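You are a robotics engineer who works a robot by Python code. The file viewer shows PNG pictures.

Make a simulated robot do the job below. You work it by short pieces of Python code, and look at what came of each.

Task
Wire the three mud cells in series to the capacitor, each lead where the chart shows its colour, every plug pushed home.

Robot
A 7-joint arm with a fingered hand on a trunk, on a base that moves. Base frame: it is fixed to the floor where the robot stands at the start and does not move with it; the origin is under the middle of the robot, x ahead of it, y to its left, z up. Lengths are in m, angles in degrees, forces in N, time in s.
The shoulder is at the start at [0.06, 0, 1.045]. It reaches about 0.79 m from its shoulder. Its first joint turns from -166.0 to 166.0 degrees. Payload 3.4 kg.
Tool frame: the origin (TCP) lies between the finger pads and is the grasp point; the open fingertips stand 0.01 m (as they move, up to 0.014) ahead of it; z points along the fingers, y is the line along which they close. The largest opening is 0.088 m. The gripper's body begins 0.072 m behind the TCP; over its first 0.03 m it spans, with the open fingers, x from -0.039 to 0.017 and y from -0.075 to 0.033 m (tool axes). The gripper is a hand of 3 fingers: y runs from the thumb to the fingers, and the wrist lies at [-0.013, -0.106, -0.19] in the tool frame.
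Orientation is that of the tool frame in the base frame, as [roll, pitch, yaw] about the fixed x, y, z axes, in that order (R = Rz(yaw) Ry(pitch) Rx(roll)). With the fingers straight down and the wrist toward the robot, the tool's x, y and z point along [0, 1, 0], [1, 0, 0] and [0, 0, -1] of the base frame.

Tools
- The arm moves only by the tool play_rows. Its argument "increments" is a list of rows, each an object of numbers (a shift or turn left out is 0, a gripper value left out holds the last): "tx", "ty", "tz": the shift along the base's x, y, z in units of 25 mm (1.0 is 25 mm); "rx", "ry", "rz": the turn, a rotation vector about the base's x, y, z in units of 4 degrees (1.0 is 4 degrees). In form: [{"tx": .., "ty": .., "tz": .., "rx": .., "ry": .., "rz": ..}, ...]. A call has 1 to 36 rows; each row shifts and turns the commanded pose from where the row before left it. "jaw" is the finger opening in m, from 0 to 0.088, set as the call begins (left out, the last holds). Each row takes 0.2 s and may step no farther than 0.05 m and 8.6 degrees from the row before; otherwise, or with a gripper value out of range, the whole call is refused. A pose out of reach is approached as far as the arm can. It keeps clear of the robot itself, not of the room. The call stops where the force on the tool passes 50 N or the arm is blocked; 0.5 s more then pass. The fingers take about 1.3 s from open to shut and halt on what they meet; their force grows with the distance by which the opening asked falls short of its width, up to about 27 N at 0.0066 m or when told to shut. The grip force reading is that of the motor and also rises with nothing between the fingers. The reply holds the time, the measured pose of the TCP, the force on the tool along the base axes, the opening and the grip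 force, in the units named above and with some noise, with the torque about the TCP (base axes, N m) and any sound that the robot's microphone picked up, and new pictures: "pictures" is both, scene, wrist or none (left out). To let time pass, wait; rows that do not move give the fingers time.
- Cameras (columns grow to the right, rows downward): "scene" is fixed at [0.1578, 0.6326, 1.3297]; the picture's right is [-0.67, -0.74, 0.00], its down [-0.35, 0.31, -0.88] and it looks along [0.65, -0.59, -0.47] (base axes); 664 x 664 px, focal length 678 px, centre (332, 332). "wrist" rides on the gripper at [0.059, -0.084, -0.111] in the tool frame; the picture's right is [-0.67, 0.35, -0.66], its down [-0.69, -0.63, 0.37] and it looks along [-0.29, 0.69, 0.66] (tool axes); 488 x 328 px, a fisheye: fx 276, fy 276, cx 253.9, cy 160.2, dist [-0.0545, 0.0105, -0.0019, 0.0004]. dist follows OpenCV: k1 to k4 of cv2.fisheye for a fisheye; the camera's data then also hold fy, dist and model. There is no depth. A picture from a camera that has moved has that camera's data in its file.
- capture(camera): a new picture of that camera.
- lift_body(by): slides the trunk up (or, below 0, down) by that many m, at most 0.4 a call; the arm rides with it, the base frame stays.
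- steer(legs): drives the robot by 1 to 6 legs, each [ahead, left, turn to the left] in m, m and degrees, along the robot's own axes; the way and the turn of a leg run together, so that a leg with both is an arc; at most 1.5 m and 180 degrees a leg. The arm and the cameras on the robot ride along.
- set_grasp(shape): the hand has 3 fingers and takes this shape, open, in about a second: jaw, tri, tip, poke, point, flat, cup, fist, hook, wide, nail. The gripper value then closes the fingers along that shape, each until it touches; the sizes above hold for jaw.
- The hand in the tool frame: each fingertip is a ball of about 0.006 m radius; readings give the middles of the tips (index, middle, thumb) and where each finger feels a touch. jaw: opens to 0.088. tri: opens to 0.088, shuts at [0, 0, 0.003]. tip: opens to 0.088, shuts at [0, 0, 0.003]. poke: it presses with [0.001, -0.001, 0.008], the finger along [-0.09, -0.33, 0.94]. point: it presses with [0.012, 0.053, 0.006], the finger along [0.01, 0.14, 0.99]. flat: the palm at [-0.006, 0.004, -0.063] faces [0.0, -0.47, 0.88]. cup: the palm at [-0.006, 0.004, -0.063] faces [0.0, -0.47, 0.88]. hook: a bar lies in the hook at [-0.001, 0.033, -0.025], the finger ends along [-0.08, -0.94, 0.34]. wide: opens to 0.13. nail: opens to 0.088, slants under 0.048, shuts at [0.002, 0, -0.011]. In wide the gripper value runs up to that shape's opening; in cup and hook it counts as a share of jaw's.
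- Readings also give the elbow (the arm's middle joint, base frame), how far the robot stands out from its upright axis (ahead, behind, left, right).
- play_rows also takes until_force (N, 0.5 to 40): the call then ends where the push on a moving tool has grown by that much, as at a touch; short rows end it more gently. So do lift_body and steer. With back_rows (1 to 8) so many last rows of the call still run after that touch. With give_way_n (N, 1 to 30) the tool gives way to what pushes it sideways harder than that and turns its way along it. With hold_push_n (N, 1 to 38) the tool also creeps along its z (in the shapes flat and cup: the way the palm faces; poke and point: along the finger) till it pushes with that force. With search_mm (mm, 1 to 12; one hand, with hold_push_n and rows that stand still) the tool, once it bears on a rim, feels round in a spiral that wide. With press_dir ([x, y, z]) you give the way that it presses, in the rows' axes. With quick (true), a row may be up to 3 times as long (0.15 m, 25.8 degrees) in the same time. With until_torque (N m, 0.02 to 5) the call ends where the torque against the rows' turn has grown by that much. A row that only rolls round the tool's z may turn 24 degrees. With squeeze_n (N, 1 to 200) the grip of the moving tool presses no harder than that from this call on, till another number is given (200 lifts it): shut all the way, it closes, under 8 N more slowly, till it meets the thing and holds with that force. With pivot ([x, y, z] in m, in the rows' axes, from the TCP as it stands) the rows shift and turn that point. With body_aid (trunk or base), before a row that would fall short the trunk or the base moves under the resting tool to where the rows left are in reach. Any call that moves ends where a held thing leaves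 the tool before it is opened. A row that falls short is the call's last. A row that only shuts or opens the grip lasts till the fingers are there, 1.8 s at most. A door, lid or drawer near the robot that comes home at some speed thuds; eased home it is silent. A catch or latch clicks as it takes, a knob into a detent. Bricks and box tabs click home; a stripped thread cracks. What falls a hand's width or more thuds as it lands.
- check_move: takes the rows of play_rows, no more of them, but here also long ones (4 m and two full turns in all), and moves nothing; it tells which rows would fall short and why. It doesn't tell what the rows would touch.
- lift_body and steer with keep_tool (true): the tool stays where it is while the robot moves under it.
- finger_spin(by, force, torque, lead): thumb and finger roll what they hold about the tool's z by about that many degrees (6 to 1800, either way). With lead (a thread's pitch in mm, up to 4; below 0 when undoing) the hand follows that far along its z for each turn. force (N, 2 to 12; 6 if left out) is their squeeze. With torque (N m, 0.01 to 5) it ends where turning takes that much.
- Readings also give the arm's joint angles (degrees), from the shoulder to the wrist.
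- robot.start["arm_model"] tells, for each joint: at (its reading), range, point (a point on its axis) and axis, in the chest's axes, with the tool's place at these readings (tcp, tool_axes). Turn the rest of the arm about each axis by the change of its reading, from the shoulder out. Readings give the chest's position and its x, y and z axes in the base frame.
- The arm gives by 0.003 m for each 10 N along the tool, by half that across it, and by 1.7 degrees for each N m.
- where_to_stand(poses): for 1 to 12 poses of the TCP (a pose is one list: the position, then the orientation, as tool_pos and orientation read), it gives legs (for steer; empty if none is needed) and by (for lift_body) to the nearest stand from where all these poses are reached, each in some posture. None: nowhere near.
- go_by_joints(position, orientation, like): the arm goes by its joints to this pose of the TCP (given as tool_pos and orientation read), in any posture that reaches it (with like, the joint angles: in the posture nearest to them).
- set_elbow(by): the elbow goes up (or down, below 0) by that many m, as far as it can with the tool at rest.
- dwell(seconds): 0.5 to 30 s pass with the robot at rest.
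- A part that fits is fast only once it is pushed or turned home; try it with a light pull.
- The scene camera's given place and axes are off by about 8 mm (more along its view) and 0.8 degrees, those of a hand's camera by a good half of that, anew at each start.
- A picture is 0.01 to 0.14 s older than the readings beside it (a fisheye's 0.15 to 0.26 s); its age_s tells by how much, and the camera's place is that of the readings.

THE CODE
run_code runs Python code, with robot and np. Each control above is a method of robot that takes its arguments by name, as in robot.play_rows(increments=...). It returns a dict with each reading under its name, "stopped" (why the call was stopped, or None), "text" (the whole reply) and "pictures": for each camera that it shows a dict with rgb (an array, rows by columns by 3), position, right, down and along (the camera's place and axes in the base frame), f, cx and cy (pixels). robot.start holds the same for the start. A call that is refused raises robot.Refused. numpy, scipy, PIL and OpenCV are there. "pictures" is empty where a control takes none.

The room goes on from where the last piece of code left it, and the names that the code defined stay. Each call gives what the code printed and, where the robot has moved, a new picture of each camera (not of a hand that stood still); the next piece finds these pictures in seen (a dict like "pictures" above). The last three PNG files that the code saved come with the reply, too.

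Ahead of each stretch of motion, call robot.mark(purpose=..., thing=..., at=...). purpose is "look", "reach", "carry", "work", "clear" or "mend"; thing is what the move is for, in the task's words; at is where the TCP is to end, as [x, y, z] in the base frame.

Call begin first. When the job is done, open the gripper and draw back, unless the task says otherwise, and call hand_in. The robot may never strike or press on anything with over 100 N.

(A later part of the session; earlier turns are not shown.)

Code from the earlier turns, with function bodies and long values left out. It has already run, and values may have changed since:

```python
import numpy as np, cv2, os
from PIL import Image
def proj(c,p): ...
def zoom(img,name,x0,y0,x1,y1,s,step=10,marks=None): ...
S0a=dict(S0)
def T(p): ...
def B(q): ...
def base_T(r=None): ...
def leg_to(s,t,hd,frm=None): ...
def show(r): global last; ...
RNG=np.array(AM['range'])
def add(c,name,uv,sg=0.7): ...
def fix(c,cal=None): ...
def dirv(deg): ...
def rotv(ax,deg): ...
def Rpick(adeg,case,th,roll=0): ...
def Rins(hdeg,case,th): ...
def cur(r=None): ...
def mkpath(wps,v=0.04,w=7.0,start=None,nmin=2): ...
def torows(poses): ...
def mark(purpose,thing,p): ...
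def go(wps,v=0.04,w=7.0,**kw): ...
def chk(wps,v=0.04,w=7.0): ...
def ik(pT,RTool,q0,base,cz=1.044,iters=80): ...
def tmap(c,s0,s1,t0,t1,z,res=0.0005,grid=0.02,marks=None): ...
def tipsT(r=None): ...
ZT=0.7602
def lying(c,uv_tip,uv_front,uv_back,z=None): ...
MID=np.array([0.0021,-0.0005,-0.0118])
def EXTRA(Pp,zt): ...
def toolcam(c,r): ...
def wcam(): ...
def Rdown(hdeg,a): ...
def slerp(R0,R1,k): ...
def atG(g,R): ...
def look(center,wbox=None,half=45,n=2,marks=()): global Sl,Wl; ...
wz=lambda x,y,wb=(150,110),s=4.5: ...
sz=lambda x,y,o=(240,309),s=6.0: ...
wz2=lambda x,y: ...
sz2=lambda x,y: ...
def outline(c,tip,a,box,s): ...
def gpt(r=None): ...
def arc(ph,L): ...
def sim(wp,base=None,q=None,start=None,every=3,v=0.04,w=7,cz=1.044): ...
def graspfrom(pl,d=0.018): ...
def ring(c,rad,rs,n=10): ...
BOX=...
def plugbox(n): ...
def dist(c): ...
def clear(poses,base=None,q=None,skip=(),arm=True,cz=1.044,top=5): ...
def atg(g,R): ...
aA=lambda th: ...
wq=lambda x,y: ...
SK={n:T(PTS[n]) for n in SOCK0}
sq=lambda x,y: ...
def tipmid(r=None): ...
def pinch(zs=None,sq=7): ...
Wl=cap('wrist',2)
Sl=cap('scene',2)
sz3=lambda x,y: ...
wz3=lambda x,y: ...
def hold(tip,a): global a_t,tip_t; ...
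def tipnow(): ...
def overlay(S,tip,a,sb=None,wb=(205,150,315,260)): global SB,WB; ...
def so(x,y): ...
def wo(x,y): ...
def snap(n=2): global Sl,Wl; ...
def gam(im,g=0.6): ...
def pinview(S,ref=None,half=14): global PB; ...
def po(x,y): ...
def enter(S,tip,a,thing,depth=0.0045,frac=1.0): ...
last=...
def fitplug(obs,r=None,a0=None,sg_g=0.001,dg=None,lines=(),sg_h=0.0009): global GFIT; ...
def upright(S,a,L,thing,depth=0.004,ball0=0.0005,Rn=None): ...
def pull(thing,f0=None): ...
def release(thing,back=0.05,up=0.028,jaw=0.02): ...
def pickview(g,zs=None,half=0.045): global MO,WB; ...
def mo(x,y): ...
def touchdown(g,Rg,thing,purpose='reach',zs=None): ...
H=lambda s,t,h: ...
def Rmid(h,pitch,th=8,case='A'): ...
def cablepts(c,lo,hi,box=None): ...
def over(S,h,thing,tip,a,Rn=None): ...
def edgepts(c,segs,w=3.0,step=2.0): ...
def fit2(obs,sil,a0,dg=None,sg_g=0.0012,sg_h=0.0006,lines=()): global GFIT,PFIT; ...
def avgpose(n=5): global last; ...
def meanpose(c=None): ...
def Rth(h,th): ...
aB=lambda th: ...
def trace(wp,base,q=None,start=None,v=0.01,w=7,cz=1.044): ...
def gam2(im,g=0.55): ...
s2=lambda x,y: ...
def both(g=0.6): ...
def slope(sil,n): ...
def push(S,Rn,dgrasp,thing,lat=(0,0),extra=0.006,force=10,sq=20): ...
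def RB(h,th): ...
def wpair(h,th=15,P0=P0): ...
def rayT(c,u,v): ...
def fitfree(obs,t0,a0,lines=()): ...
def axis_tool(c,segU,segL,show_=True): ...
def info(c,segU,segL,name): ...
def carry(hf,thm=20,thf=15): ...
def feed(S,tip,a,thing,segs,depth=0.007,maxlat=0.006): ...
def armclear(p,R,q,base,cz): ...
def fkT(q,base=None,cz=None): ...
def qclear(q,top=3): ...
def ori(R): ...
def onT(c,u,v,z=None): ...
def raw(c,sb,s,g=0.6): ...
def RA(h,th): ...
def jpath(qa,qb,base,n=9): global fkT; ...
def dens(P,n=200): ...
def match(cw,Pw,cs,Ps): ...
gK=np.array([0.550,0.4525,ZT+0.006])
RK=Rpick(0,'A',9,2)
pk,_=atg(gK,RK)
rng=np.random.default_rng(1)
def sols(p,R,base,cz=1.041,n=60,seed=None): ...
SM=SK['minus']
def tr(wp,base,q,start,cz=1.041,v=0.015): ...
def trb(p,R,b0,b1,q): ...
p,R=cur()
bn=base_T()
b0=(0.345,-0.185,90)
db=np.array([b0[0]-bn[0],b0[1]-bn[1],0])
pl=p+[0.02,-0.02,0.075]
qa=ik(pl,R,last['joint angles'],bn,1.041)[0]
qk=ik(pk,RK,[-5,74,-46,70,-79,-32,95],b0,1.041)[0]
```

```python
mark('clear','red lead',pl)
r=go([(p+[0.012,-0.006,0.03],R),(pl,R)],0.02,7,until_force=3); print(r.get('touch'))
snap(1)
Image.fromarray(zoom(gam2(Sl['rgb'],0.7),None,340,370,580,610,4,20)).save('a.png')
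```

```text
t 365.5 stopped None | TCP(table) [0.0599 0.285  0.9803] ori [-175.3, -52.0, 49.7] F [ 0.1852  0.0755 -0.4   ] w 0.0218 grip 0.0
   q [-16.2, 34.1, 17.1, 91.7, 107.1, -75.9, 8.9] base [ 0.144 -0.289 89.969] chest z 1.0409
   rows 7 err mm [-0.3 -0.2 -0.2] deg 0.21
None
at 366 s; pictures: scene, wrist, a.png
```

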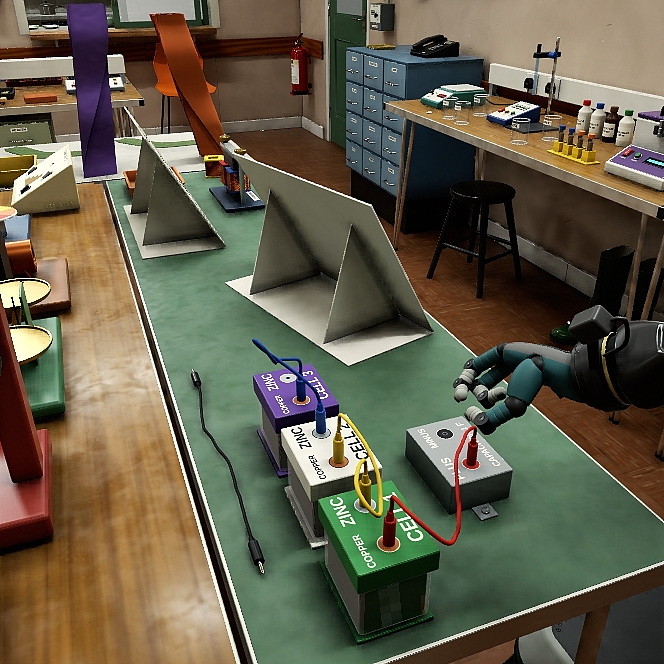

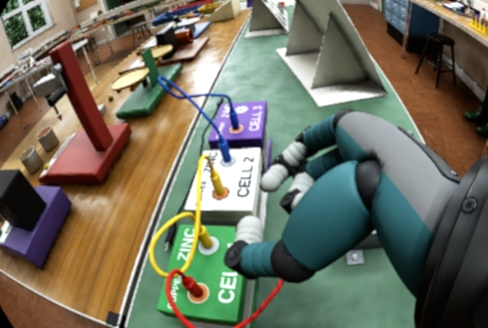

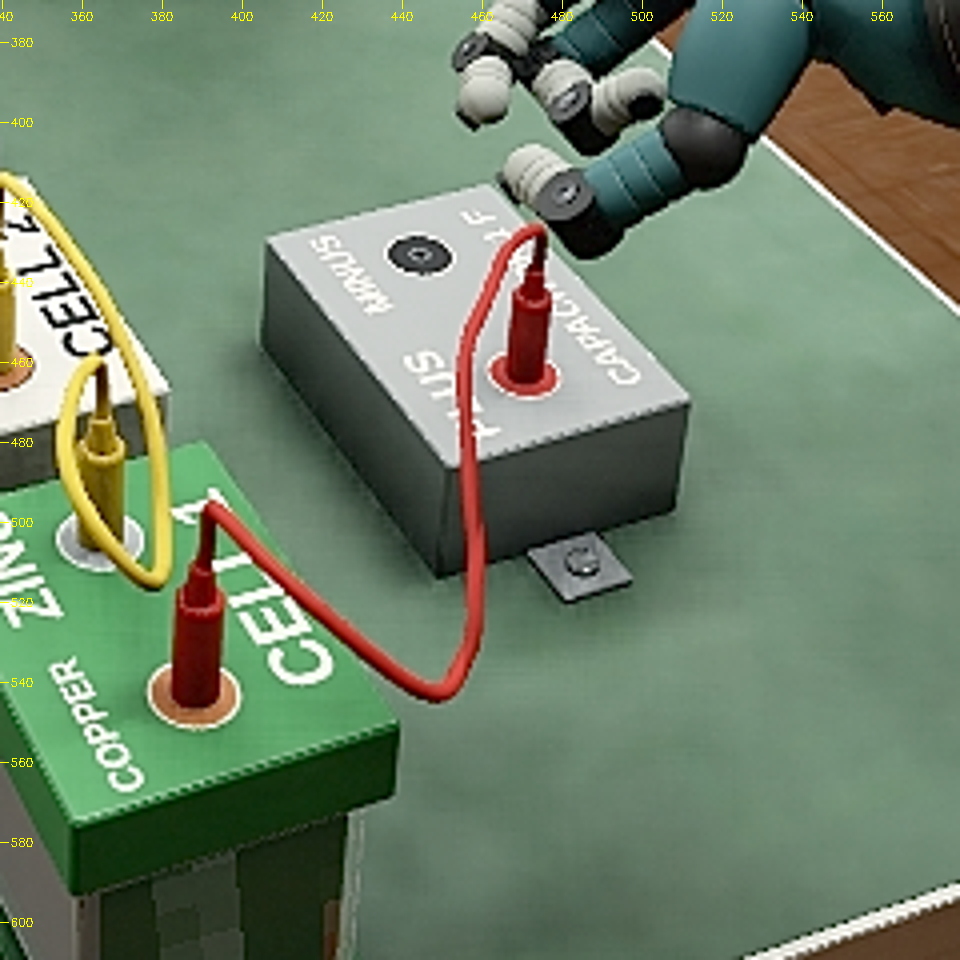

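```python
tgt=np.array([0.525,0.375,1.01]); bn=base_T(); db=np.array([b0[0]-bn[0],b0[1]-bn[1],0])
qb=tr([(tgt,RK)],b0,qk,(pk,RK))[0]; print(qb.round(0))
jpath(last['joint angles'],qb,bn,7)
for k in (0.33,0.66,1):
    bb=(bn[0]+db[0]*k,bn[1]+db[1]*k,90); jpath(qb,qb,bb,1)
mark('reach','black lead, right plug',tgt-db)
r=robot.go_by_joints(position=B(tgt-db).tolist(),orientation=ori(RK),like=qb.tolist()); show(r)
ok=abs(np.array(r['joint angles'])-qb).max()<20
if ok:
    mark('reach','black lead, right plug',tgt)
    r=robot.steer(legs=[leg_to(*b0)]); show(r)
    hov=atg(gK+[0,-0.02,0.04],RK)
    clear(mkpath([hov],0.02,7),cz=1.041)
```

```text
[ -30.   40.  -74.   92. -109.  -49.  113.]
0.0 [0.062 0.287 0.98 ] [(('fing', 'yloop2'), 67), (('thumb', 'yloop'), 71), (('fing', 'rloop'), 76)]
0.17 [0.119 0.368 1.089] [(('fing', 'bloop'), 116), (('flange', 'yloop2'), 125), (('fing', 'yloop2'), 128)]
0.33 [0.106 0.403 1.165] [(('wrist', 'rloop'), 122), (('wrist', 'yloop2'), 127), (('flange', 'yloop2'), 128)]
0.5 [0.076 0.41  1.164] [(('wrist', 'yloop2'), 125), (('flange', 'yloop2'), 131), (('wrist', 'rloop'), 134)]
0.67 [0.091 0.396 1.099] [(('flange', 'bloop'), 115), (('thumb', 'yloop2'), 122), (('flange', 'yloop2'), 132)]
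0.83 [0.181 0.353 1.028] [(('thumb', 'bloop'), 55), (('fing', 'bloop'), 65), (('thumb', 'yloop2'), 66)]
1.0 [0.324 0.271 1.01 ] [(('fing', 'bloop'), 54), (('palm', 'bloop'), 88), (('thumb', 'bloop'), 112)]
0.0 [0.39  0.305 1.01 ] [(('fing', 'bloop'), 62), (('palm', 'bloop'), 85), (('thumb', 'bloop'), 99)]
0.0 [0.457 0.339 1.01 ] [(('fing', 'bloop'), 122), (('palm', 'bloop'), 127), (('flange', 'chart'), 129)]
0.0 [0.525 0.375 1.01 ] [(('flange', 'chart'), 139), (('cam', 'chart'), 140), (('wrist', 'chart'), 143)]
t 369.9 stopped None | TCP(table) [0.3238 0.2704 1.01  ] ori [178.1, 9.0, 157.7] F [ 0.5591 -0.3121  0.2   ] w 0.0218 grip 0.0
   q [-29.1, 41.2, -74.5, 91.2, -108.4, -50.4, 113.1] base [ 0.144 -0.289 89.969] chest z 1.0411
t 371.7 stopped None | TCP(table) [0.5291 0.3747 1.0101] ori [178.0, 8.9, 157.7] F [ 0.2607 -0.1097  1.    ] w 0.0218 grip 0.1
   q [-29.0, 41.2, -74.4, 91.2, -108.3, -50.4, 113.0] base [ 0.349 -0.187 90.069] chest z 1.0401
clear: [(('forearm', 'chart'), 62, 13), (('cam', 'c3'), 71, 14), (('wrist', 'chart'), 75, 9), (('palm', 'table'), 81, 14), (('flange', 'chart'), 105, 7)] ik err 0.0001 q [ -8.  67. -49.  78. -82. -35.  94.]
at 372 s; pictures: scene, wrist
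```

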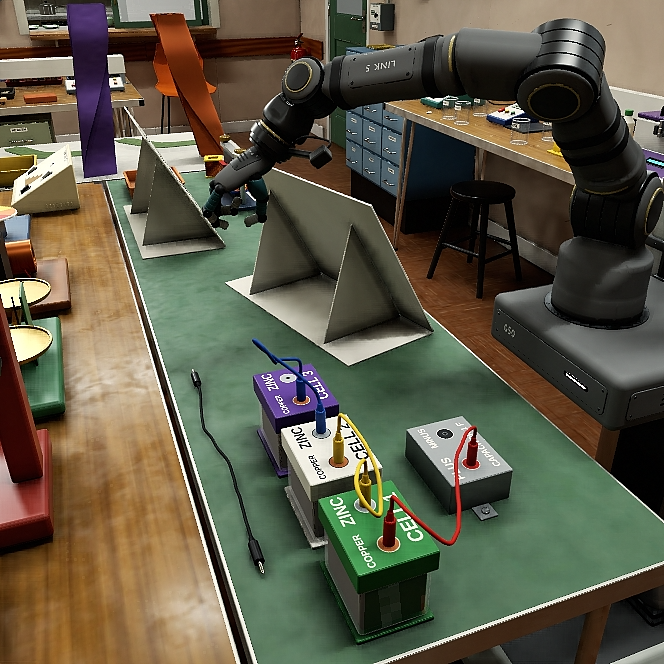

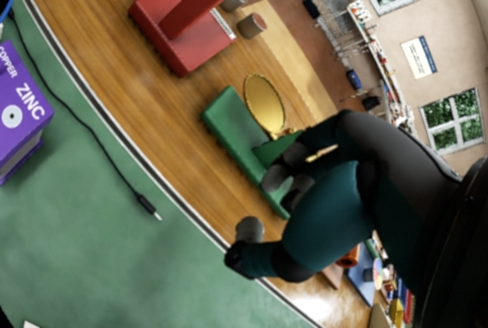

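```python
snap(2)
A=zoom(gam2(Sl['rgb'],0.7),None,130,330,230,430,8,10); Bq=zoom(gam2(Wl['rgb'],0.7),None,110,150,210,250,8,10)
Image.fromarray(np.hstack([A,Bq])).save('a.png')
M1=tmap(Sl,0.45,0.65,0.42,0.56,ZT,0.00025,0.02); M2=tmap(Wl,0.45,0.65,0.42,0.56,ZT,0.00025,0.02)
Image.fromarray(np.hstack([M1,M2])).save('b.png')
```

```text
at 372 s; pictures: a.png, b.png
```

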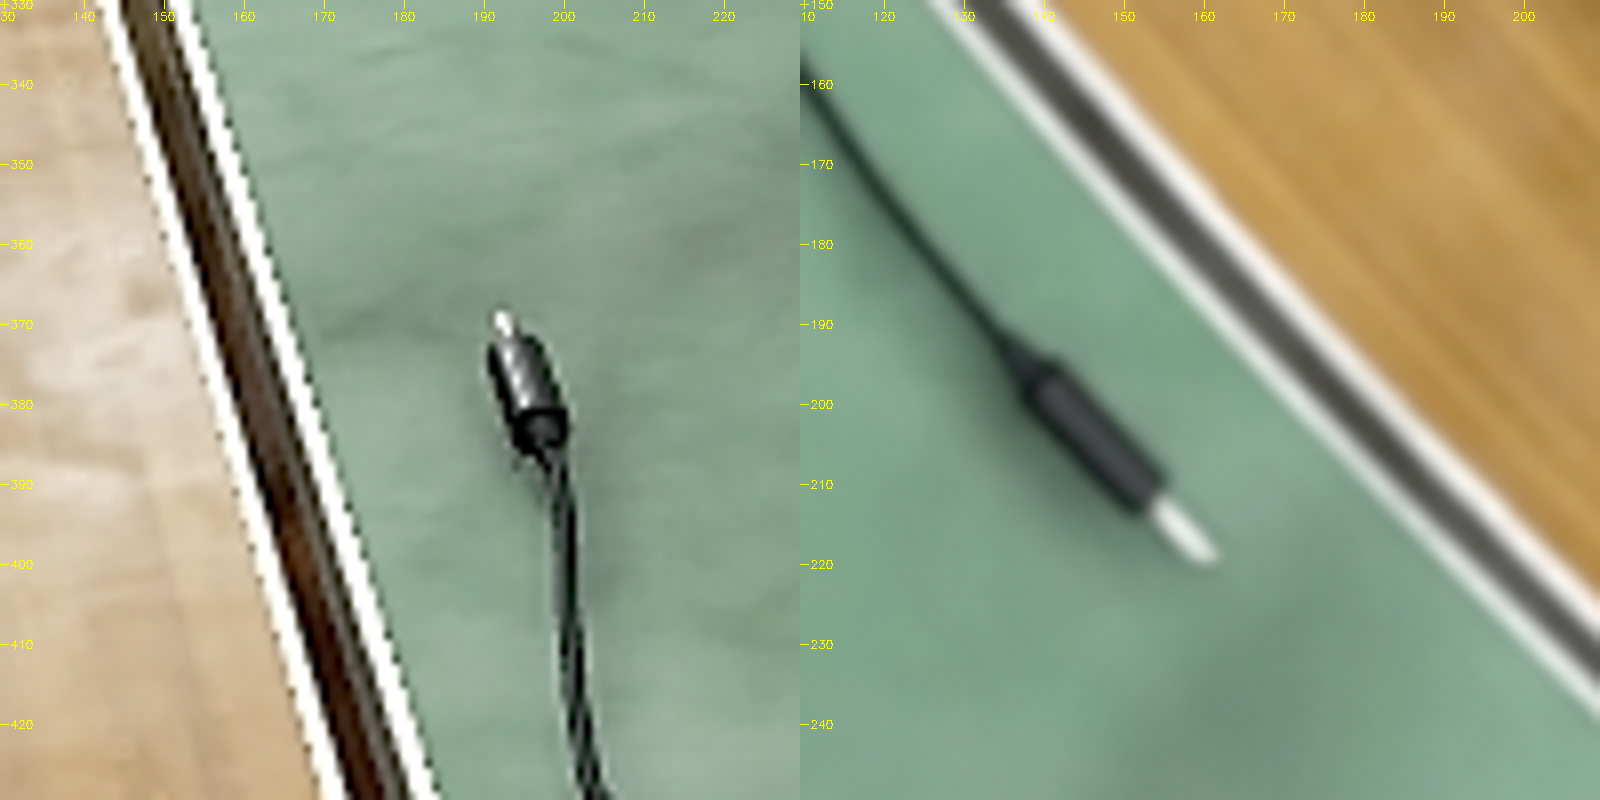

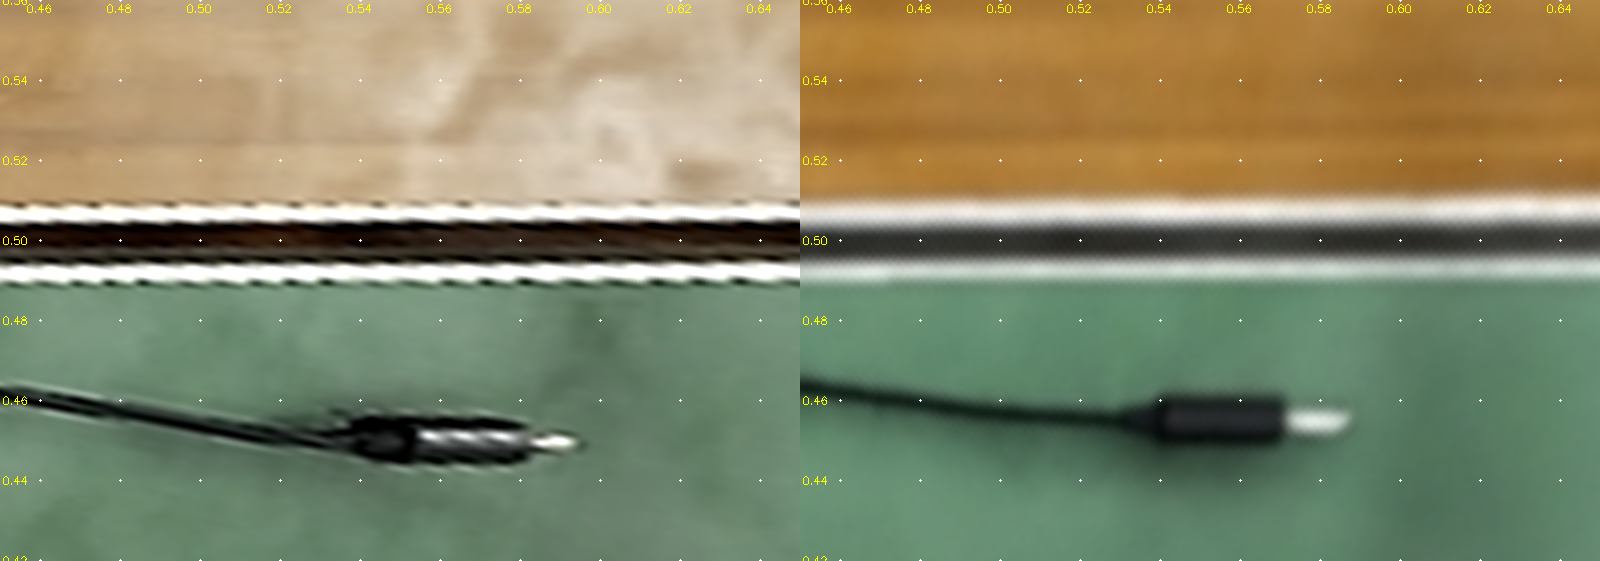

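```python
print(onT(Wl,161.5,219.5),onT(Wl,153.5,212),onT(Wl,139.5,197))
gt=MID.copy(); hov=atg(gK+[0,-0.018,0.04],RK)
mark('reach','black lead, right plug',hov[0])
r=go([hov],0.04,7)
snap(2); pickview(gK)
```

```text
[0.5852 0.4527 0.7663] [0.5686 0.4521 0.7663] [0.5388 0.4527 0.7663]
t 373.7 stopped None | TCP(table) [0.5554 0.4354 0.7951] ori [178.0, 8.9, 157.5] F [-0.5214  0.2195  0.5   ] w 0.0218 grip 0.1
   q [-7.4, 67.4, -48.8, 76.6, -82.3, -35.5, 95.4] base [ 0.348 -0.187 90.069] chest z 1.0401
   rows 8 err mm [-1.5 -0.   0.3] deg 0.1
map origin 0.505 0.4975 res 0.000125 wrist box (160, 134, 280, 254)
at 374 s; pictures: scene, wrist, a.png
```

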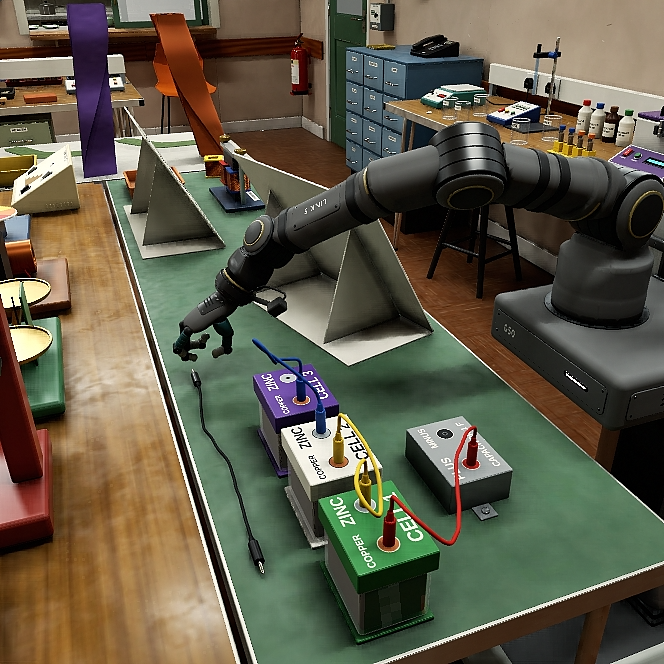

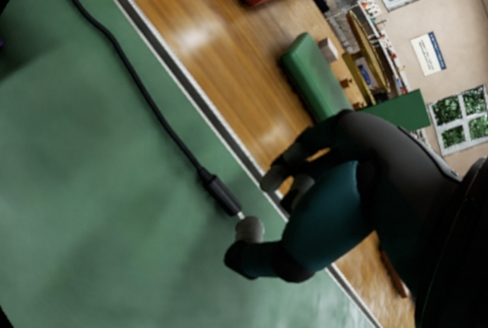

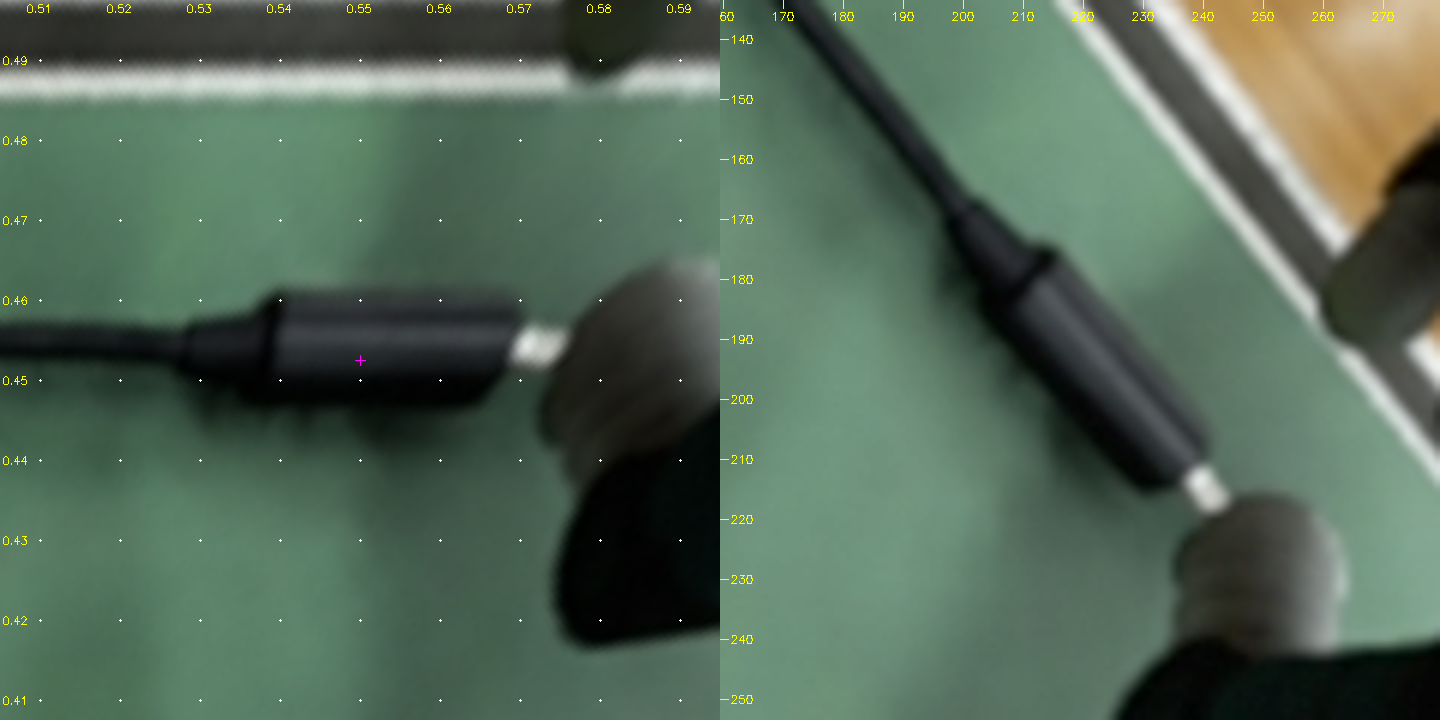

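```python
gK=np.array([0.5490,0.4533,ZT+0.006])
r=touchdown(gK,RK,'black lead, right plug')
snap(1); pickview(gK)
```

```text
t 376.9 stopped stopped in row 10: the force on the tool changed by as much as was asked; the commanded pose now lies on the row's line, as far along as the tool got | TCP(table) [0.5521 0.4552 0.7562] ori [178.0, 8.9, 157.6] F [-0.295  -0.3362  2.2   ] w 0.0224 grip 0.1
   q [-4.4, 74.8, -46.3, 67.6, -81.4, -32.7, 97.9] base [ 0.348 -0.187 90.069] chest z 1.0401
[[0.0047, 0.0143, -0.0036], None, [0.0058, -0.0144, -0.0047]]
tip heights [5.2728 6.2633] mid-g [-1.1817  1.8201 -0.2319]
map origin 0.504 0.49829999999999997 res 0.000125 wrist box (202, 143, 322, 263)
at 377 s; pictures: scene, wrist, a.png
```

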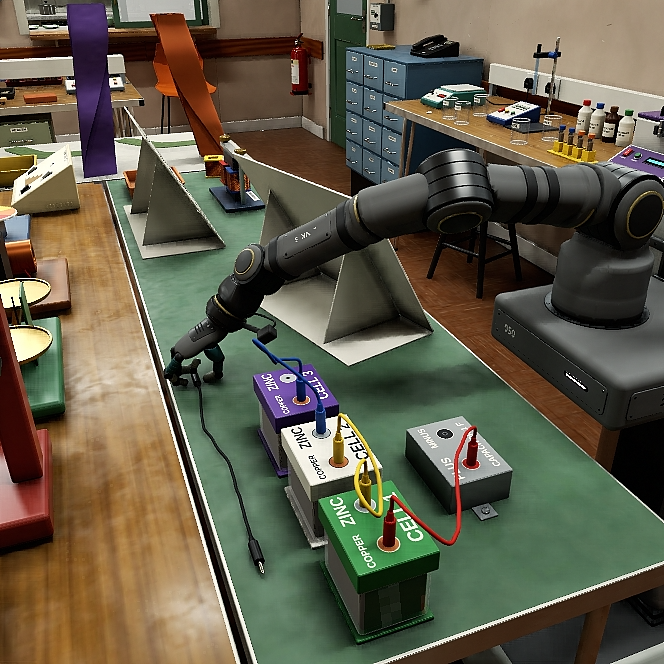

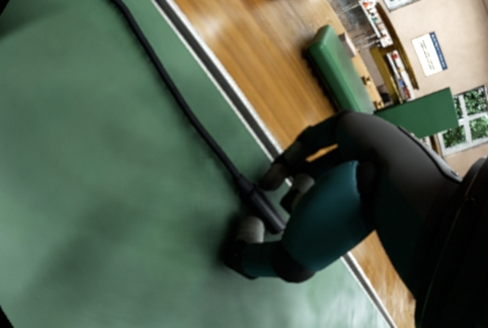

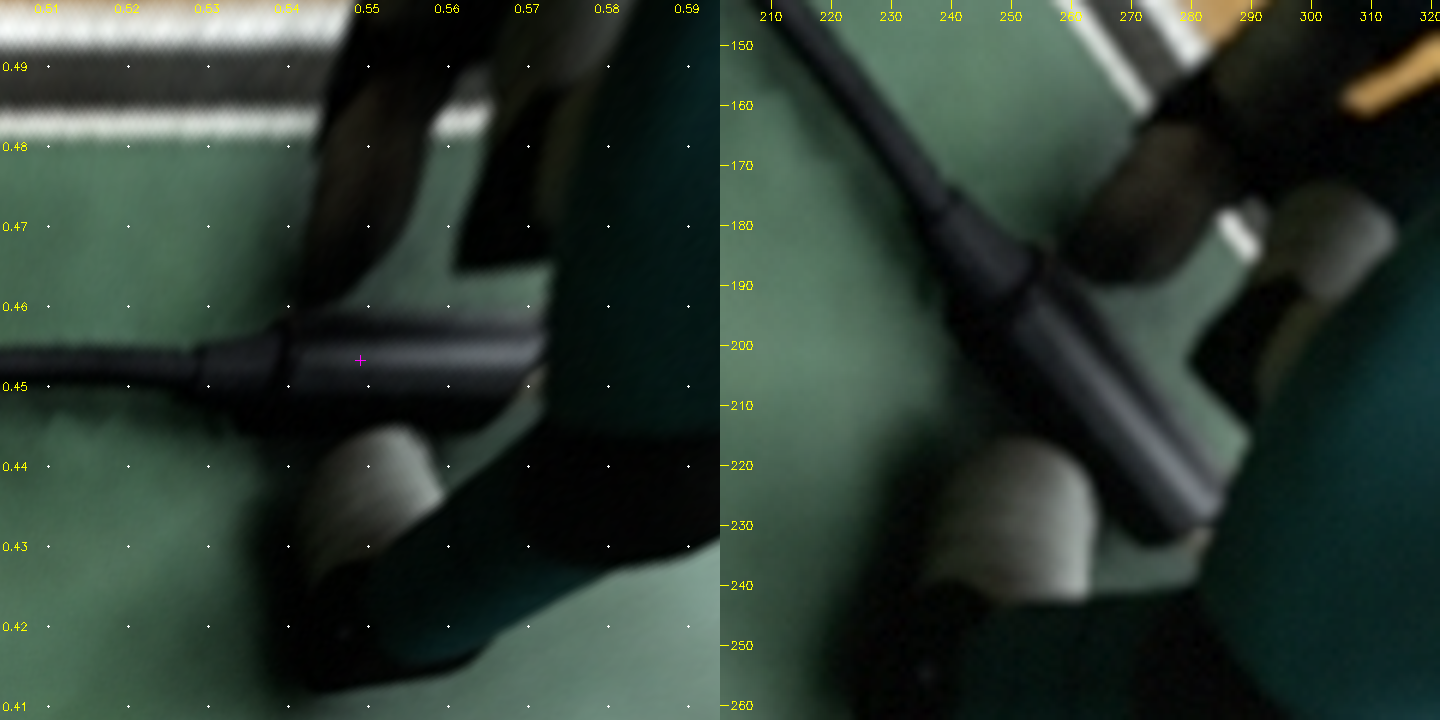

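```python
r=pinch(sq=9)
p,R=cur(); mark('carry','black lead, first plug',p+[-0.003,0,0.025])
r=robot.play_rows(increments=torows([(p,R),(p+[0,0,0.004],R),(p+[-0.001,0,0.011],R),(p+[-0.002,0,0.019],R),(p+[-0.003,0,0.025],R)]),squeeze_n=13); show(r); print(r['fingertips'],r.get('touch'))
snap(2); WB=(200,140,320,260); u,v=proj(fix(Sl),B(gpt())); SB=(int(u)-30,int(v)-30,int(u)+30,int(v)+30); both(0.5)
```

```text
t 379.1 stopped None | TCP(table) [0.5524 0.454  0.7554] ori [177.9, 8.9, 157.7] F [-1.2177  1.6635  3.7   ] w 0.0076 grip 9.0
   q [-4.2, 75.0, -46.1, 67.4, -81.2, -32.6, 97.7] base [ 0.348 -0.187 90.069] chest z 1.0401
[[0.003, 0.008, -0.0115], [-0.0072, -0.0026, -0.0488], [0.0023, -0.0121, -0.0124]] [[0.0039, 0.0041, -0.0092], None, [0.0029, -0.0067, -0.0115]]
tip heights [5.8283 6.0974]
t 380.3 stopped None | TCP(table) [0.5487 0.4542 0.7789] ori [177.9, 8.9, 157.7] F [-0.1818 -0.614   0.3   ] w 0.006 grip 5.4
   q [-5.9, 71.8, -47.6, 69.9, -83.9, -33.9, 99.8] base [ 0.348 -0.187 90.069] chest z 1.0401
[[0.0027, 0.0081, -0.0108], [-0.0068, -0.0021, -0.0494], [0.0017, -0.0116, -0.0109]] [[0.0029, 0.0041, -0.01], None, [0.0016, -0.0076, -0.0113]]
at 380 s; pictures: scene, wrist, a.png
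```

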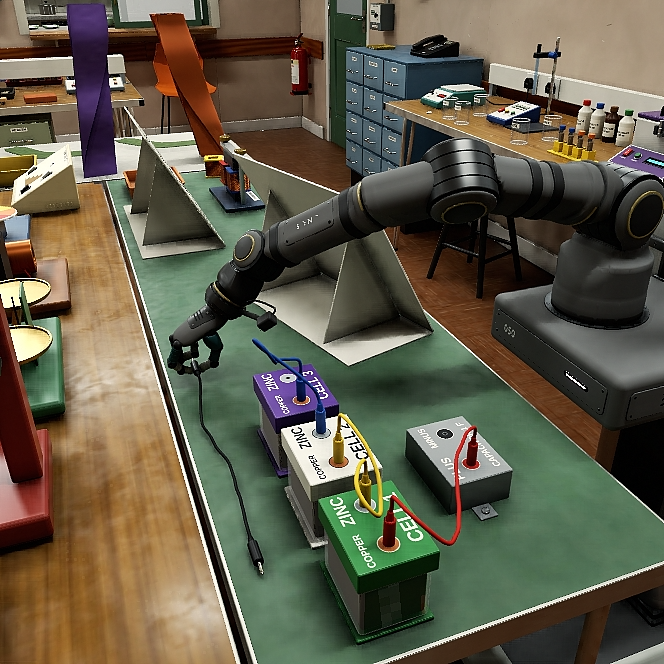

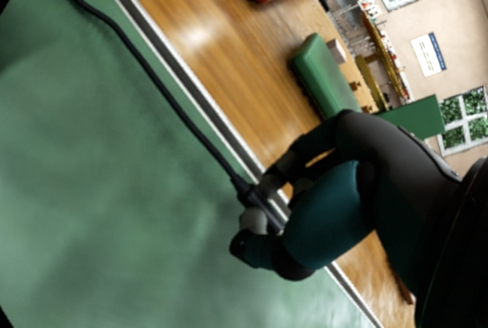

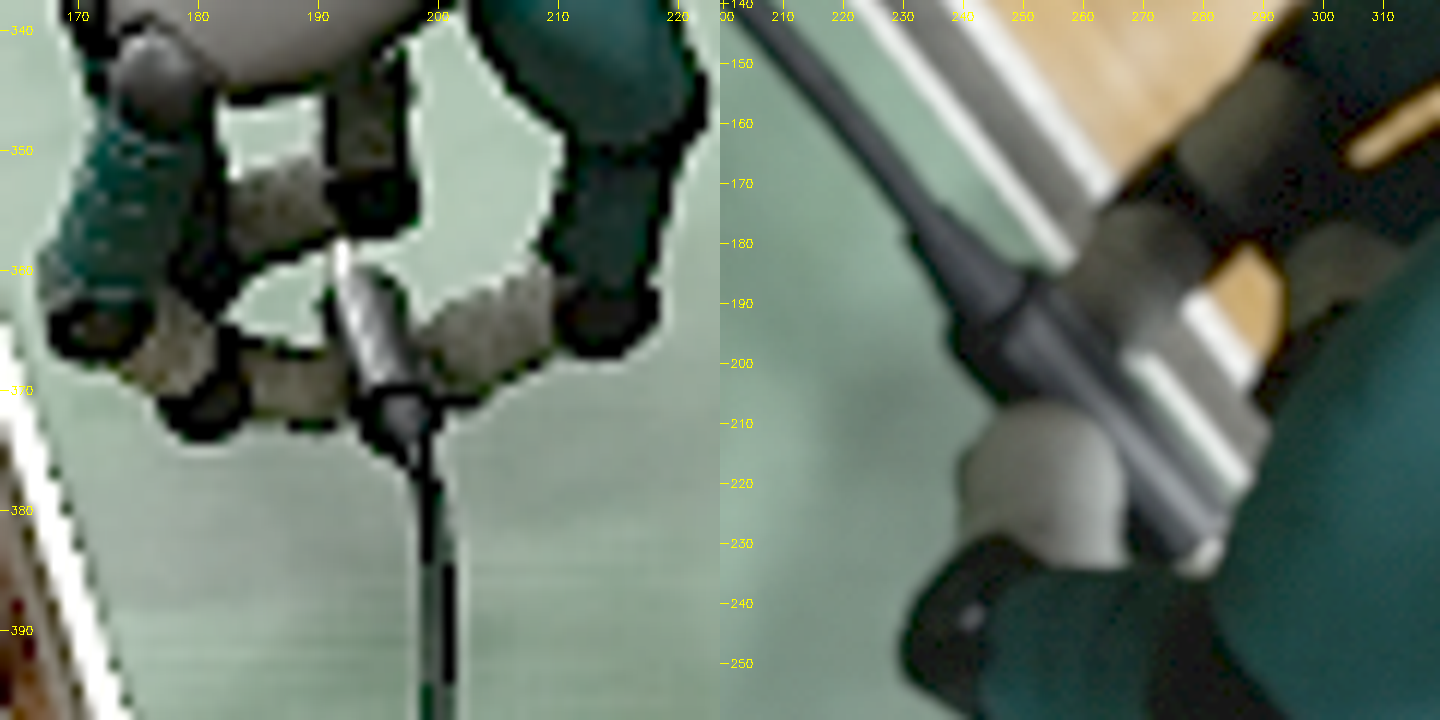

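```python
print(T([0,0,0]))
Image.fromarray(tmap(S0a,-0.3,1.7,-1.4,0.2,0.0,0.002,0.2)).save('a.png')
gt=tipmid(); p,R=cur(); bn=base_T(); q=last['joint angles']
top=atg([0.535,0.447,1.11],RK)
q1,w,m,st,tot=tr([top],bn,q,(p,R)); print('lift',q1.round(0),round(w,4),round(m),round(st))
def tract(G,f):
    f=np.array(f,float); d=np.array([-1.,0])
    for g,L in G:
        Lh=0.02+np.sqrt(max(L**2-(g[2]-0.767)**2,0.03**2)); v=f-g[:2]; n=np.linalg.norm(v)
        if n>Lh: f=g[:2]+v/n*Lh; d=v/n
    return f.round(3),round(np.degrees(np.arctan2(d[1],d[0])))
for b1 in [(0.28,-0.42,90),(0.28,-0.46,90),(0.24,-0.42,90)]:
    db=np.array([b1[0]-bn[0],b1[1]-bn[1],0]); p1=top[0]+db
    for h in (110,118,125):
        Rh=RA(h,10)
        wp=[atg([0.40,0.165,1.10],slerp(RK,Rh,0.2)),atg([0.29,0.165,1.04],slerp(RK,Rh,0.7)),atg(SM+[0.005,0,0.14],Rh),atg(SM+[0,0,0.045],Rh),atg(SM+[0,0,0.018],RA(h,38))]
        q2,w,m,st,tot=tr(wp,b1,q1,(p1,RK)); a=armclear(*wp[-1],q2,b1,1.041)
        G=[(pp+RR@gt,0.335) for pp,RR in mkpath([top],0.01,7)]+[(top[0]+RK@gt+db*k,0.335) for k in np.linspace(0,1,30)]+[(pp+RR@gt,0.335-0.05*max(0,RR[2,0])) for pp,RR in mkpath(wp,0.01,7,(p1,RK))]
        print('  ',b1,h,q2.round(0),'err',round(w,4),'margin',round(m),'step',round(st),'tot',round(tot),a and (round(a[0][0]*1e3),a[0][1:],a[2].round(2)),tract(G,[0.197,0.456]))
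```

```text
[-0.2918 -0.0719  0.    ]
lift [  -7.   53.  -72.   47. -110.  -68.  137.] 0.0002 35 3
   (0.28, -0.42, 90) 110 [-62.  73. -57. 107.  19. -13. 120.] err 0.0001 margin 22 step 12 tot 615 (25, ('palm', 'cap'), array([ 0.07, -0.21,  1.1 ])) (array([0.384, 0.176]), 13)
   (0.28, -0.42, 90) 118 [-55.  66. -51. 110.  11. -24. 115.] err 0.0002 margin 23 step 11 tot 582 (26, ('palm', 'cap'), array([ 0.09, -0.2 ,  1.13])) (array([0.384, 0.175]), 13)
   (0.28, -0.42, 90) 125 [-49.  63. -48. 111.   2. -32. 113.] err 0.0002 margin 24 step 10 tot 558 (27, ('palm', 'cap'), array([ 0.11, -0.18,  1.14])) (array([0.384, 0.176]), 13)
   (0.28, -0.46, 90) 110 [-56.  76. -57.  96.  13.  -8. 125.] err 0.0001 margin 25 step 11 tot 574 (25, ('palm', 'cap'), array([ 0.08, -0.23,  1.09])) (array([0.386, 0.172]), 10)
   (0.28, -0.46, 90) 118 [-50.  70. -52.  99.   6. -19. 119.] err 0.0 margin 29 step 10 tot 522 (26, ('palm', 'cap'), array([ 0.1 , -0.22,  1.11])) (array([0.389, 0.173]), 9)
   (0.28, -0.46, 90) 125 [-45.  67. -48. 100.  -2. -26. 117.] err 0.0 margin 29 step 10 tot 494 (27, ('palm', 'cap'), array([ 0.12, -0.21,  1.12])) (array([0.387, 0.173]), 9)
   (0.24, -0.42, 90) 110 [-53.  67. -52. 109.  19. -20. 110.] err 0.0001 margin 23 step 11 tot 579 (25, ('palm', 'cap'), array([ 0.06, -0.19,  1.12])) (array([0.391, 0.185]), 24)
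   (0.24, -0.42, 90) 118 [-46.  62. -47. 111.   8. -29. 109.] err 0.0002 margin 24 step 10 tot 549 (26, ('palm', 'cap'), array([ 0.08, -0.17,  1.14])) (array([0.391, 0.185]), 24)
   (0.24, -0.42, 90) 125 [-40.  60. -44. 111.  -3. -36. 110.] err 0.0001 margin 25 step 9 tot 521 (27, ('palm', 'cap'), array([ 0.11, -0.16,  1.15])) (array([0.39 , 0.184]), 21)
at 380 s; pictures: a.png
```

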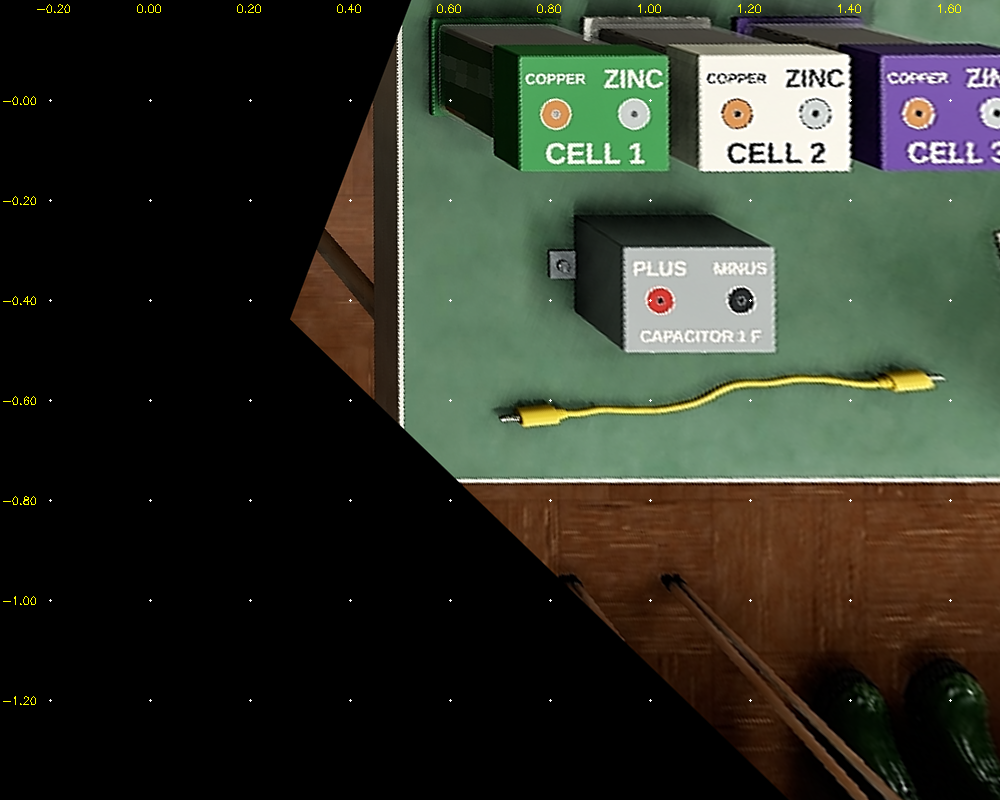

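```python
mark('carry','black lead, first plug',top[0])
r=go([top],0.025,7); print(r['fingertips'],r.get('touch'))
snap(1); u,v=proj(fix(Sl),B(gpt())); SB=(int(u)-30,int(v)-30,int(u)+30,int(v)+30); both(0.5)
```

```text
t 384.0 stopped None | TCP(table) [0.5402 0.4483 1.0991] ori [178.2, 9.0, 157.3] F [-1.0221  0.1234 -0.4   ] w 0.0059 grip 5.6
   q [-5.9, 51.9, -69.9, 46.5, -112.5, -67.6, 137.6] base [ 0.348 -0.187 90.069] chest z 1.0401
   rows 15 err mm [-1.3  0.8  0.6] deg 0.33
[[0.0027, 0.0081, -0.0108], [-0.0068, -0.0021, -0.0494], [0.0017, -0.0116, -0.0109]] [[0.0033, 0.0044, -0.011], None, [0.0026, -0.0087, -0.0118]]
at 384 s; pictures: scene, wrist, a.png
```

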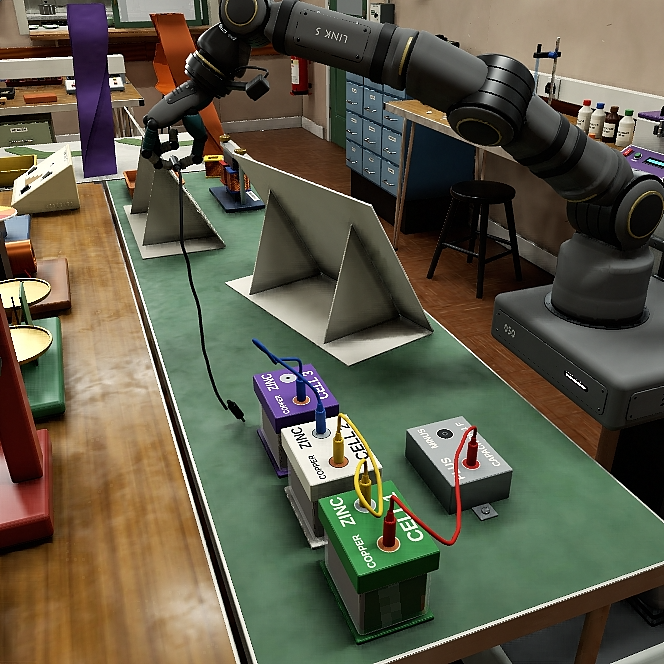

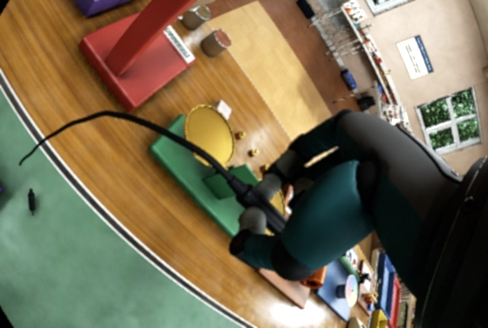

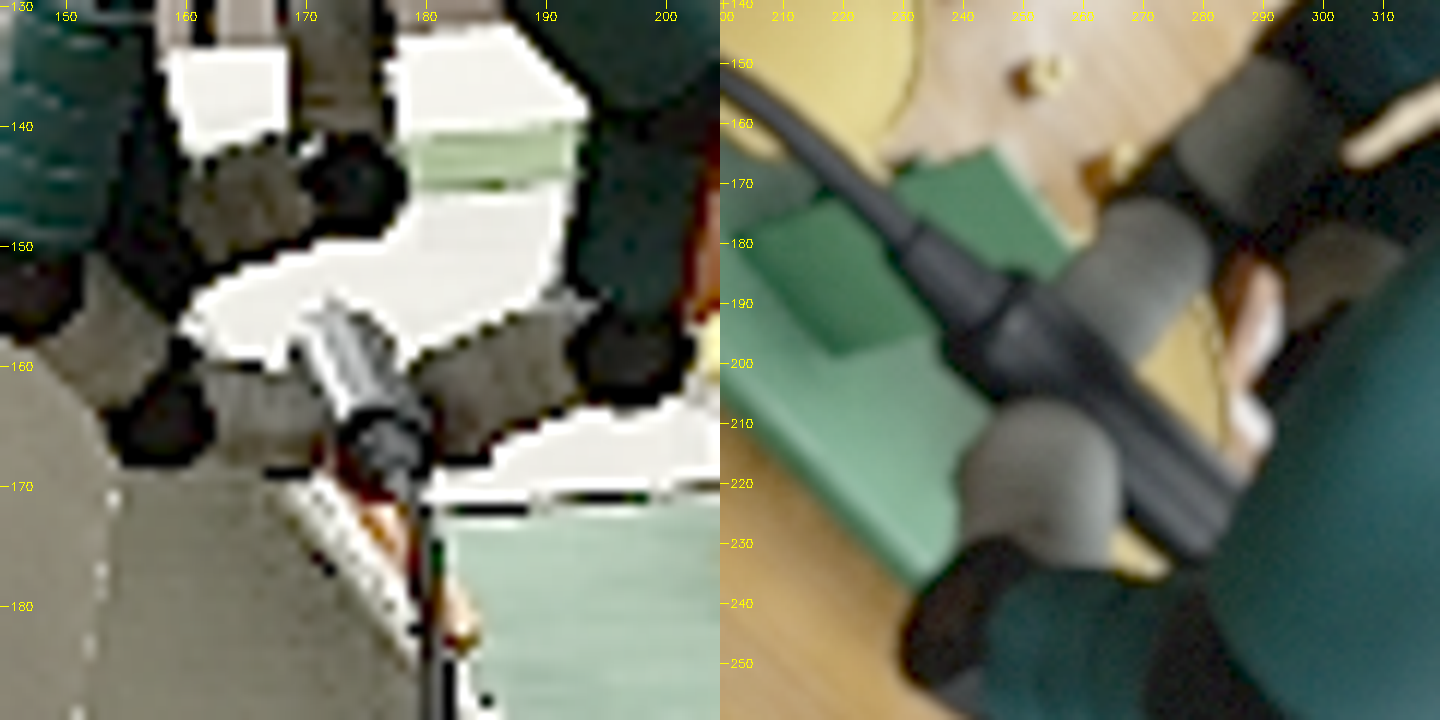

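```python
print(onT(Sl,229,402),onT(Sl,240,416),onT(Sl,244,421))
r=robot.play_rows(increments=[{},{}],squeeze_n=12); show(r); print(r['fingertips'],r.get('touch')); print(r['text'][-300:])
snap(1); both(0.5)
```

```text
[0.4682 0.4168 0.7663] [0.4273 0.4102 0.7663] [0.4133 0.4078 0.7663]
t 386.9 stopped None | TCP(table) [0.5402 0.4484 1.0988] ori [178.1, 9.0, 157.3] F [-0.463  -0.1887 -0.1   ] w 0.0059 grip 5.5
   q [-5.9, 51.9, -69.9, 46.5, -112.5, -67.6, 137.5] base [ 0.348 -0.187 90.069] chest z 1.0401
[[0.0027, 0.0081, -0.0108], [-0.0068, -0.0021, -0.0494], [0.0028, -0.0116, -0.0115]] [[0.0028, 0.0039, -0.0113], None, [0.0028, -0.008, -0.0106]]
bout the tool's z of: [30.0, -20.0]
trunk travel left (down, up): [-0.514, 0.076]
robot x, y, heading: [0.5494, -0.3483, 67.9]
stands out: [0.679, 0.264, 0.266, 0.281]
chest position: [0.551, -0.3475, 1.0401]
chest axes: [[0.3755, 0.9268, -0.0001], [-0.9268, 0.3755, -0.0003], [-0.0003, 0.0002, 1.0]]
at 387 s; pictures: scene, wrist, a.png
```

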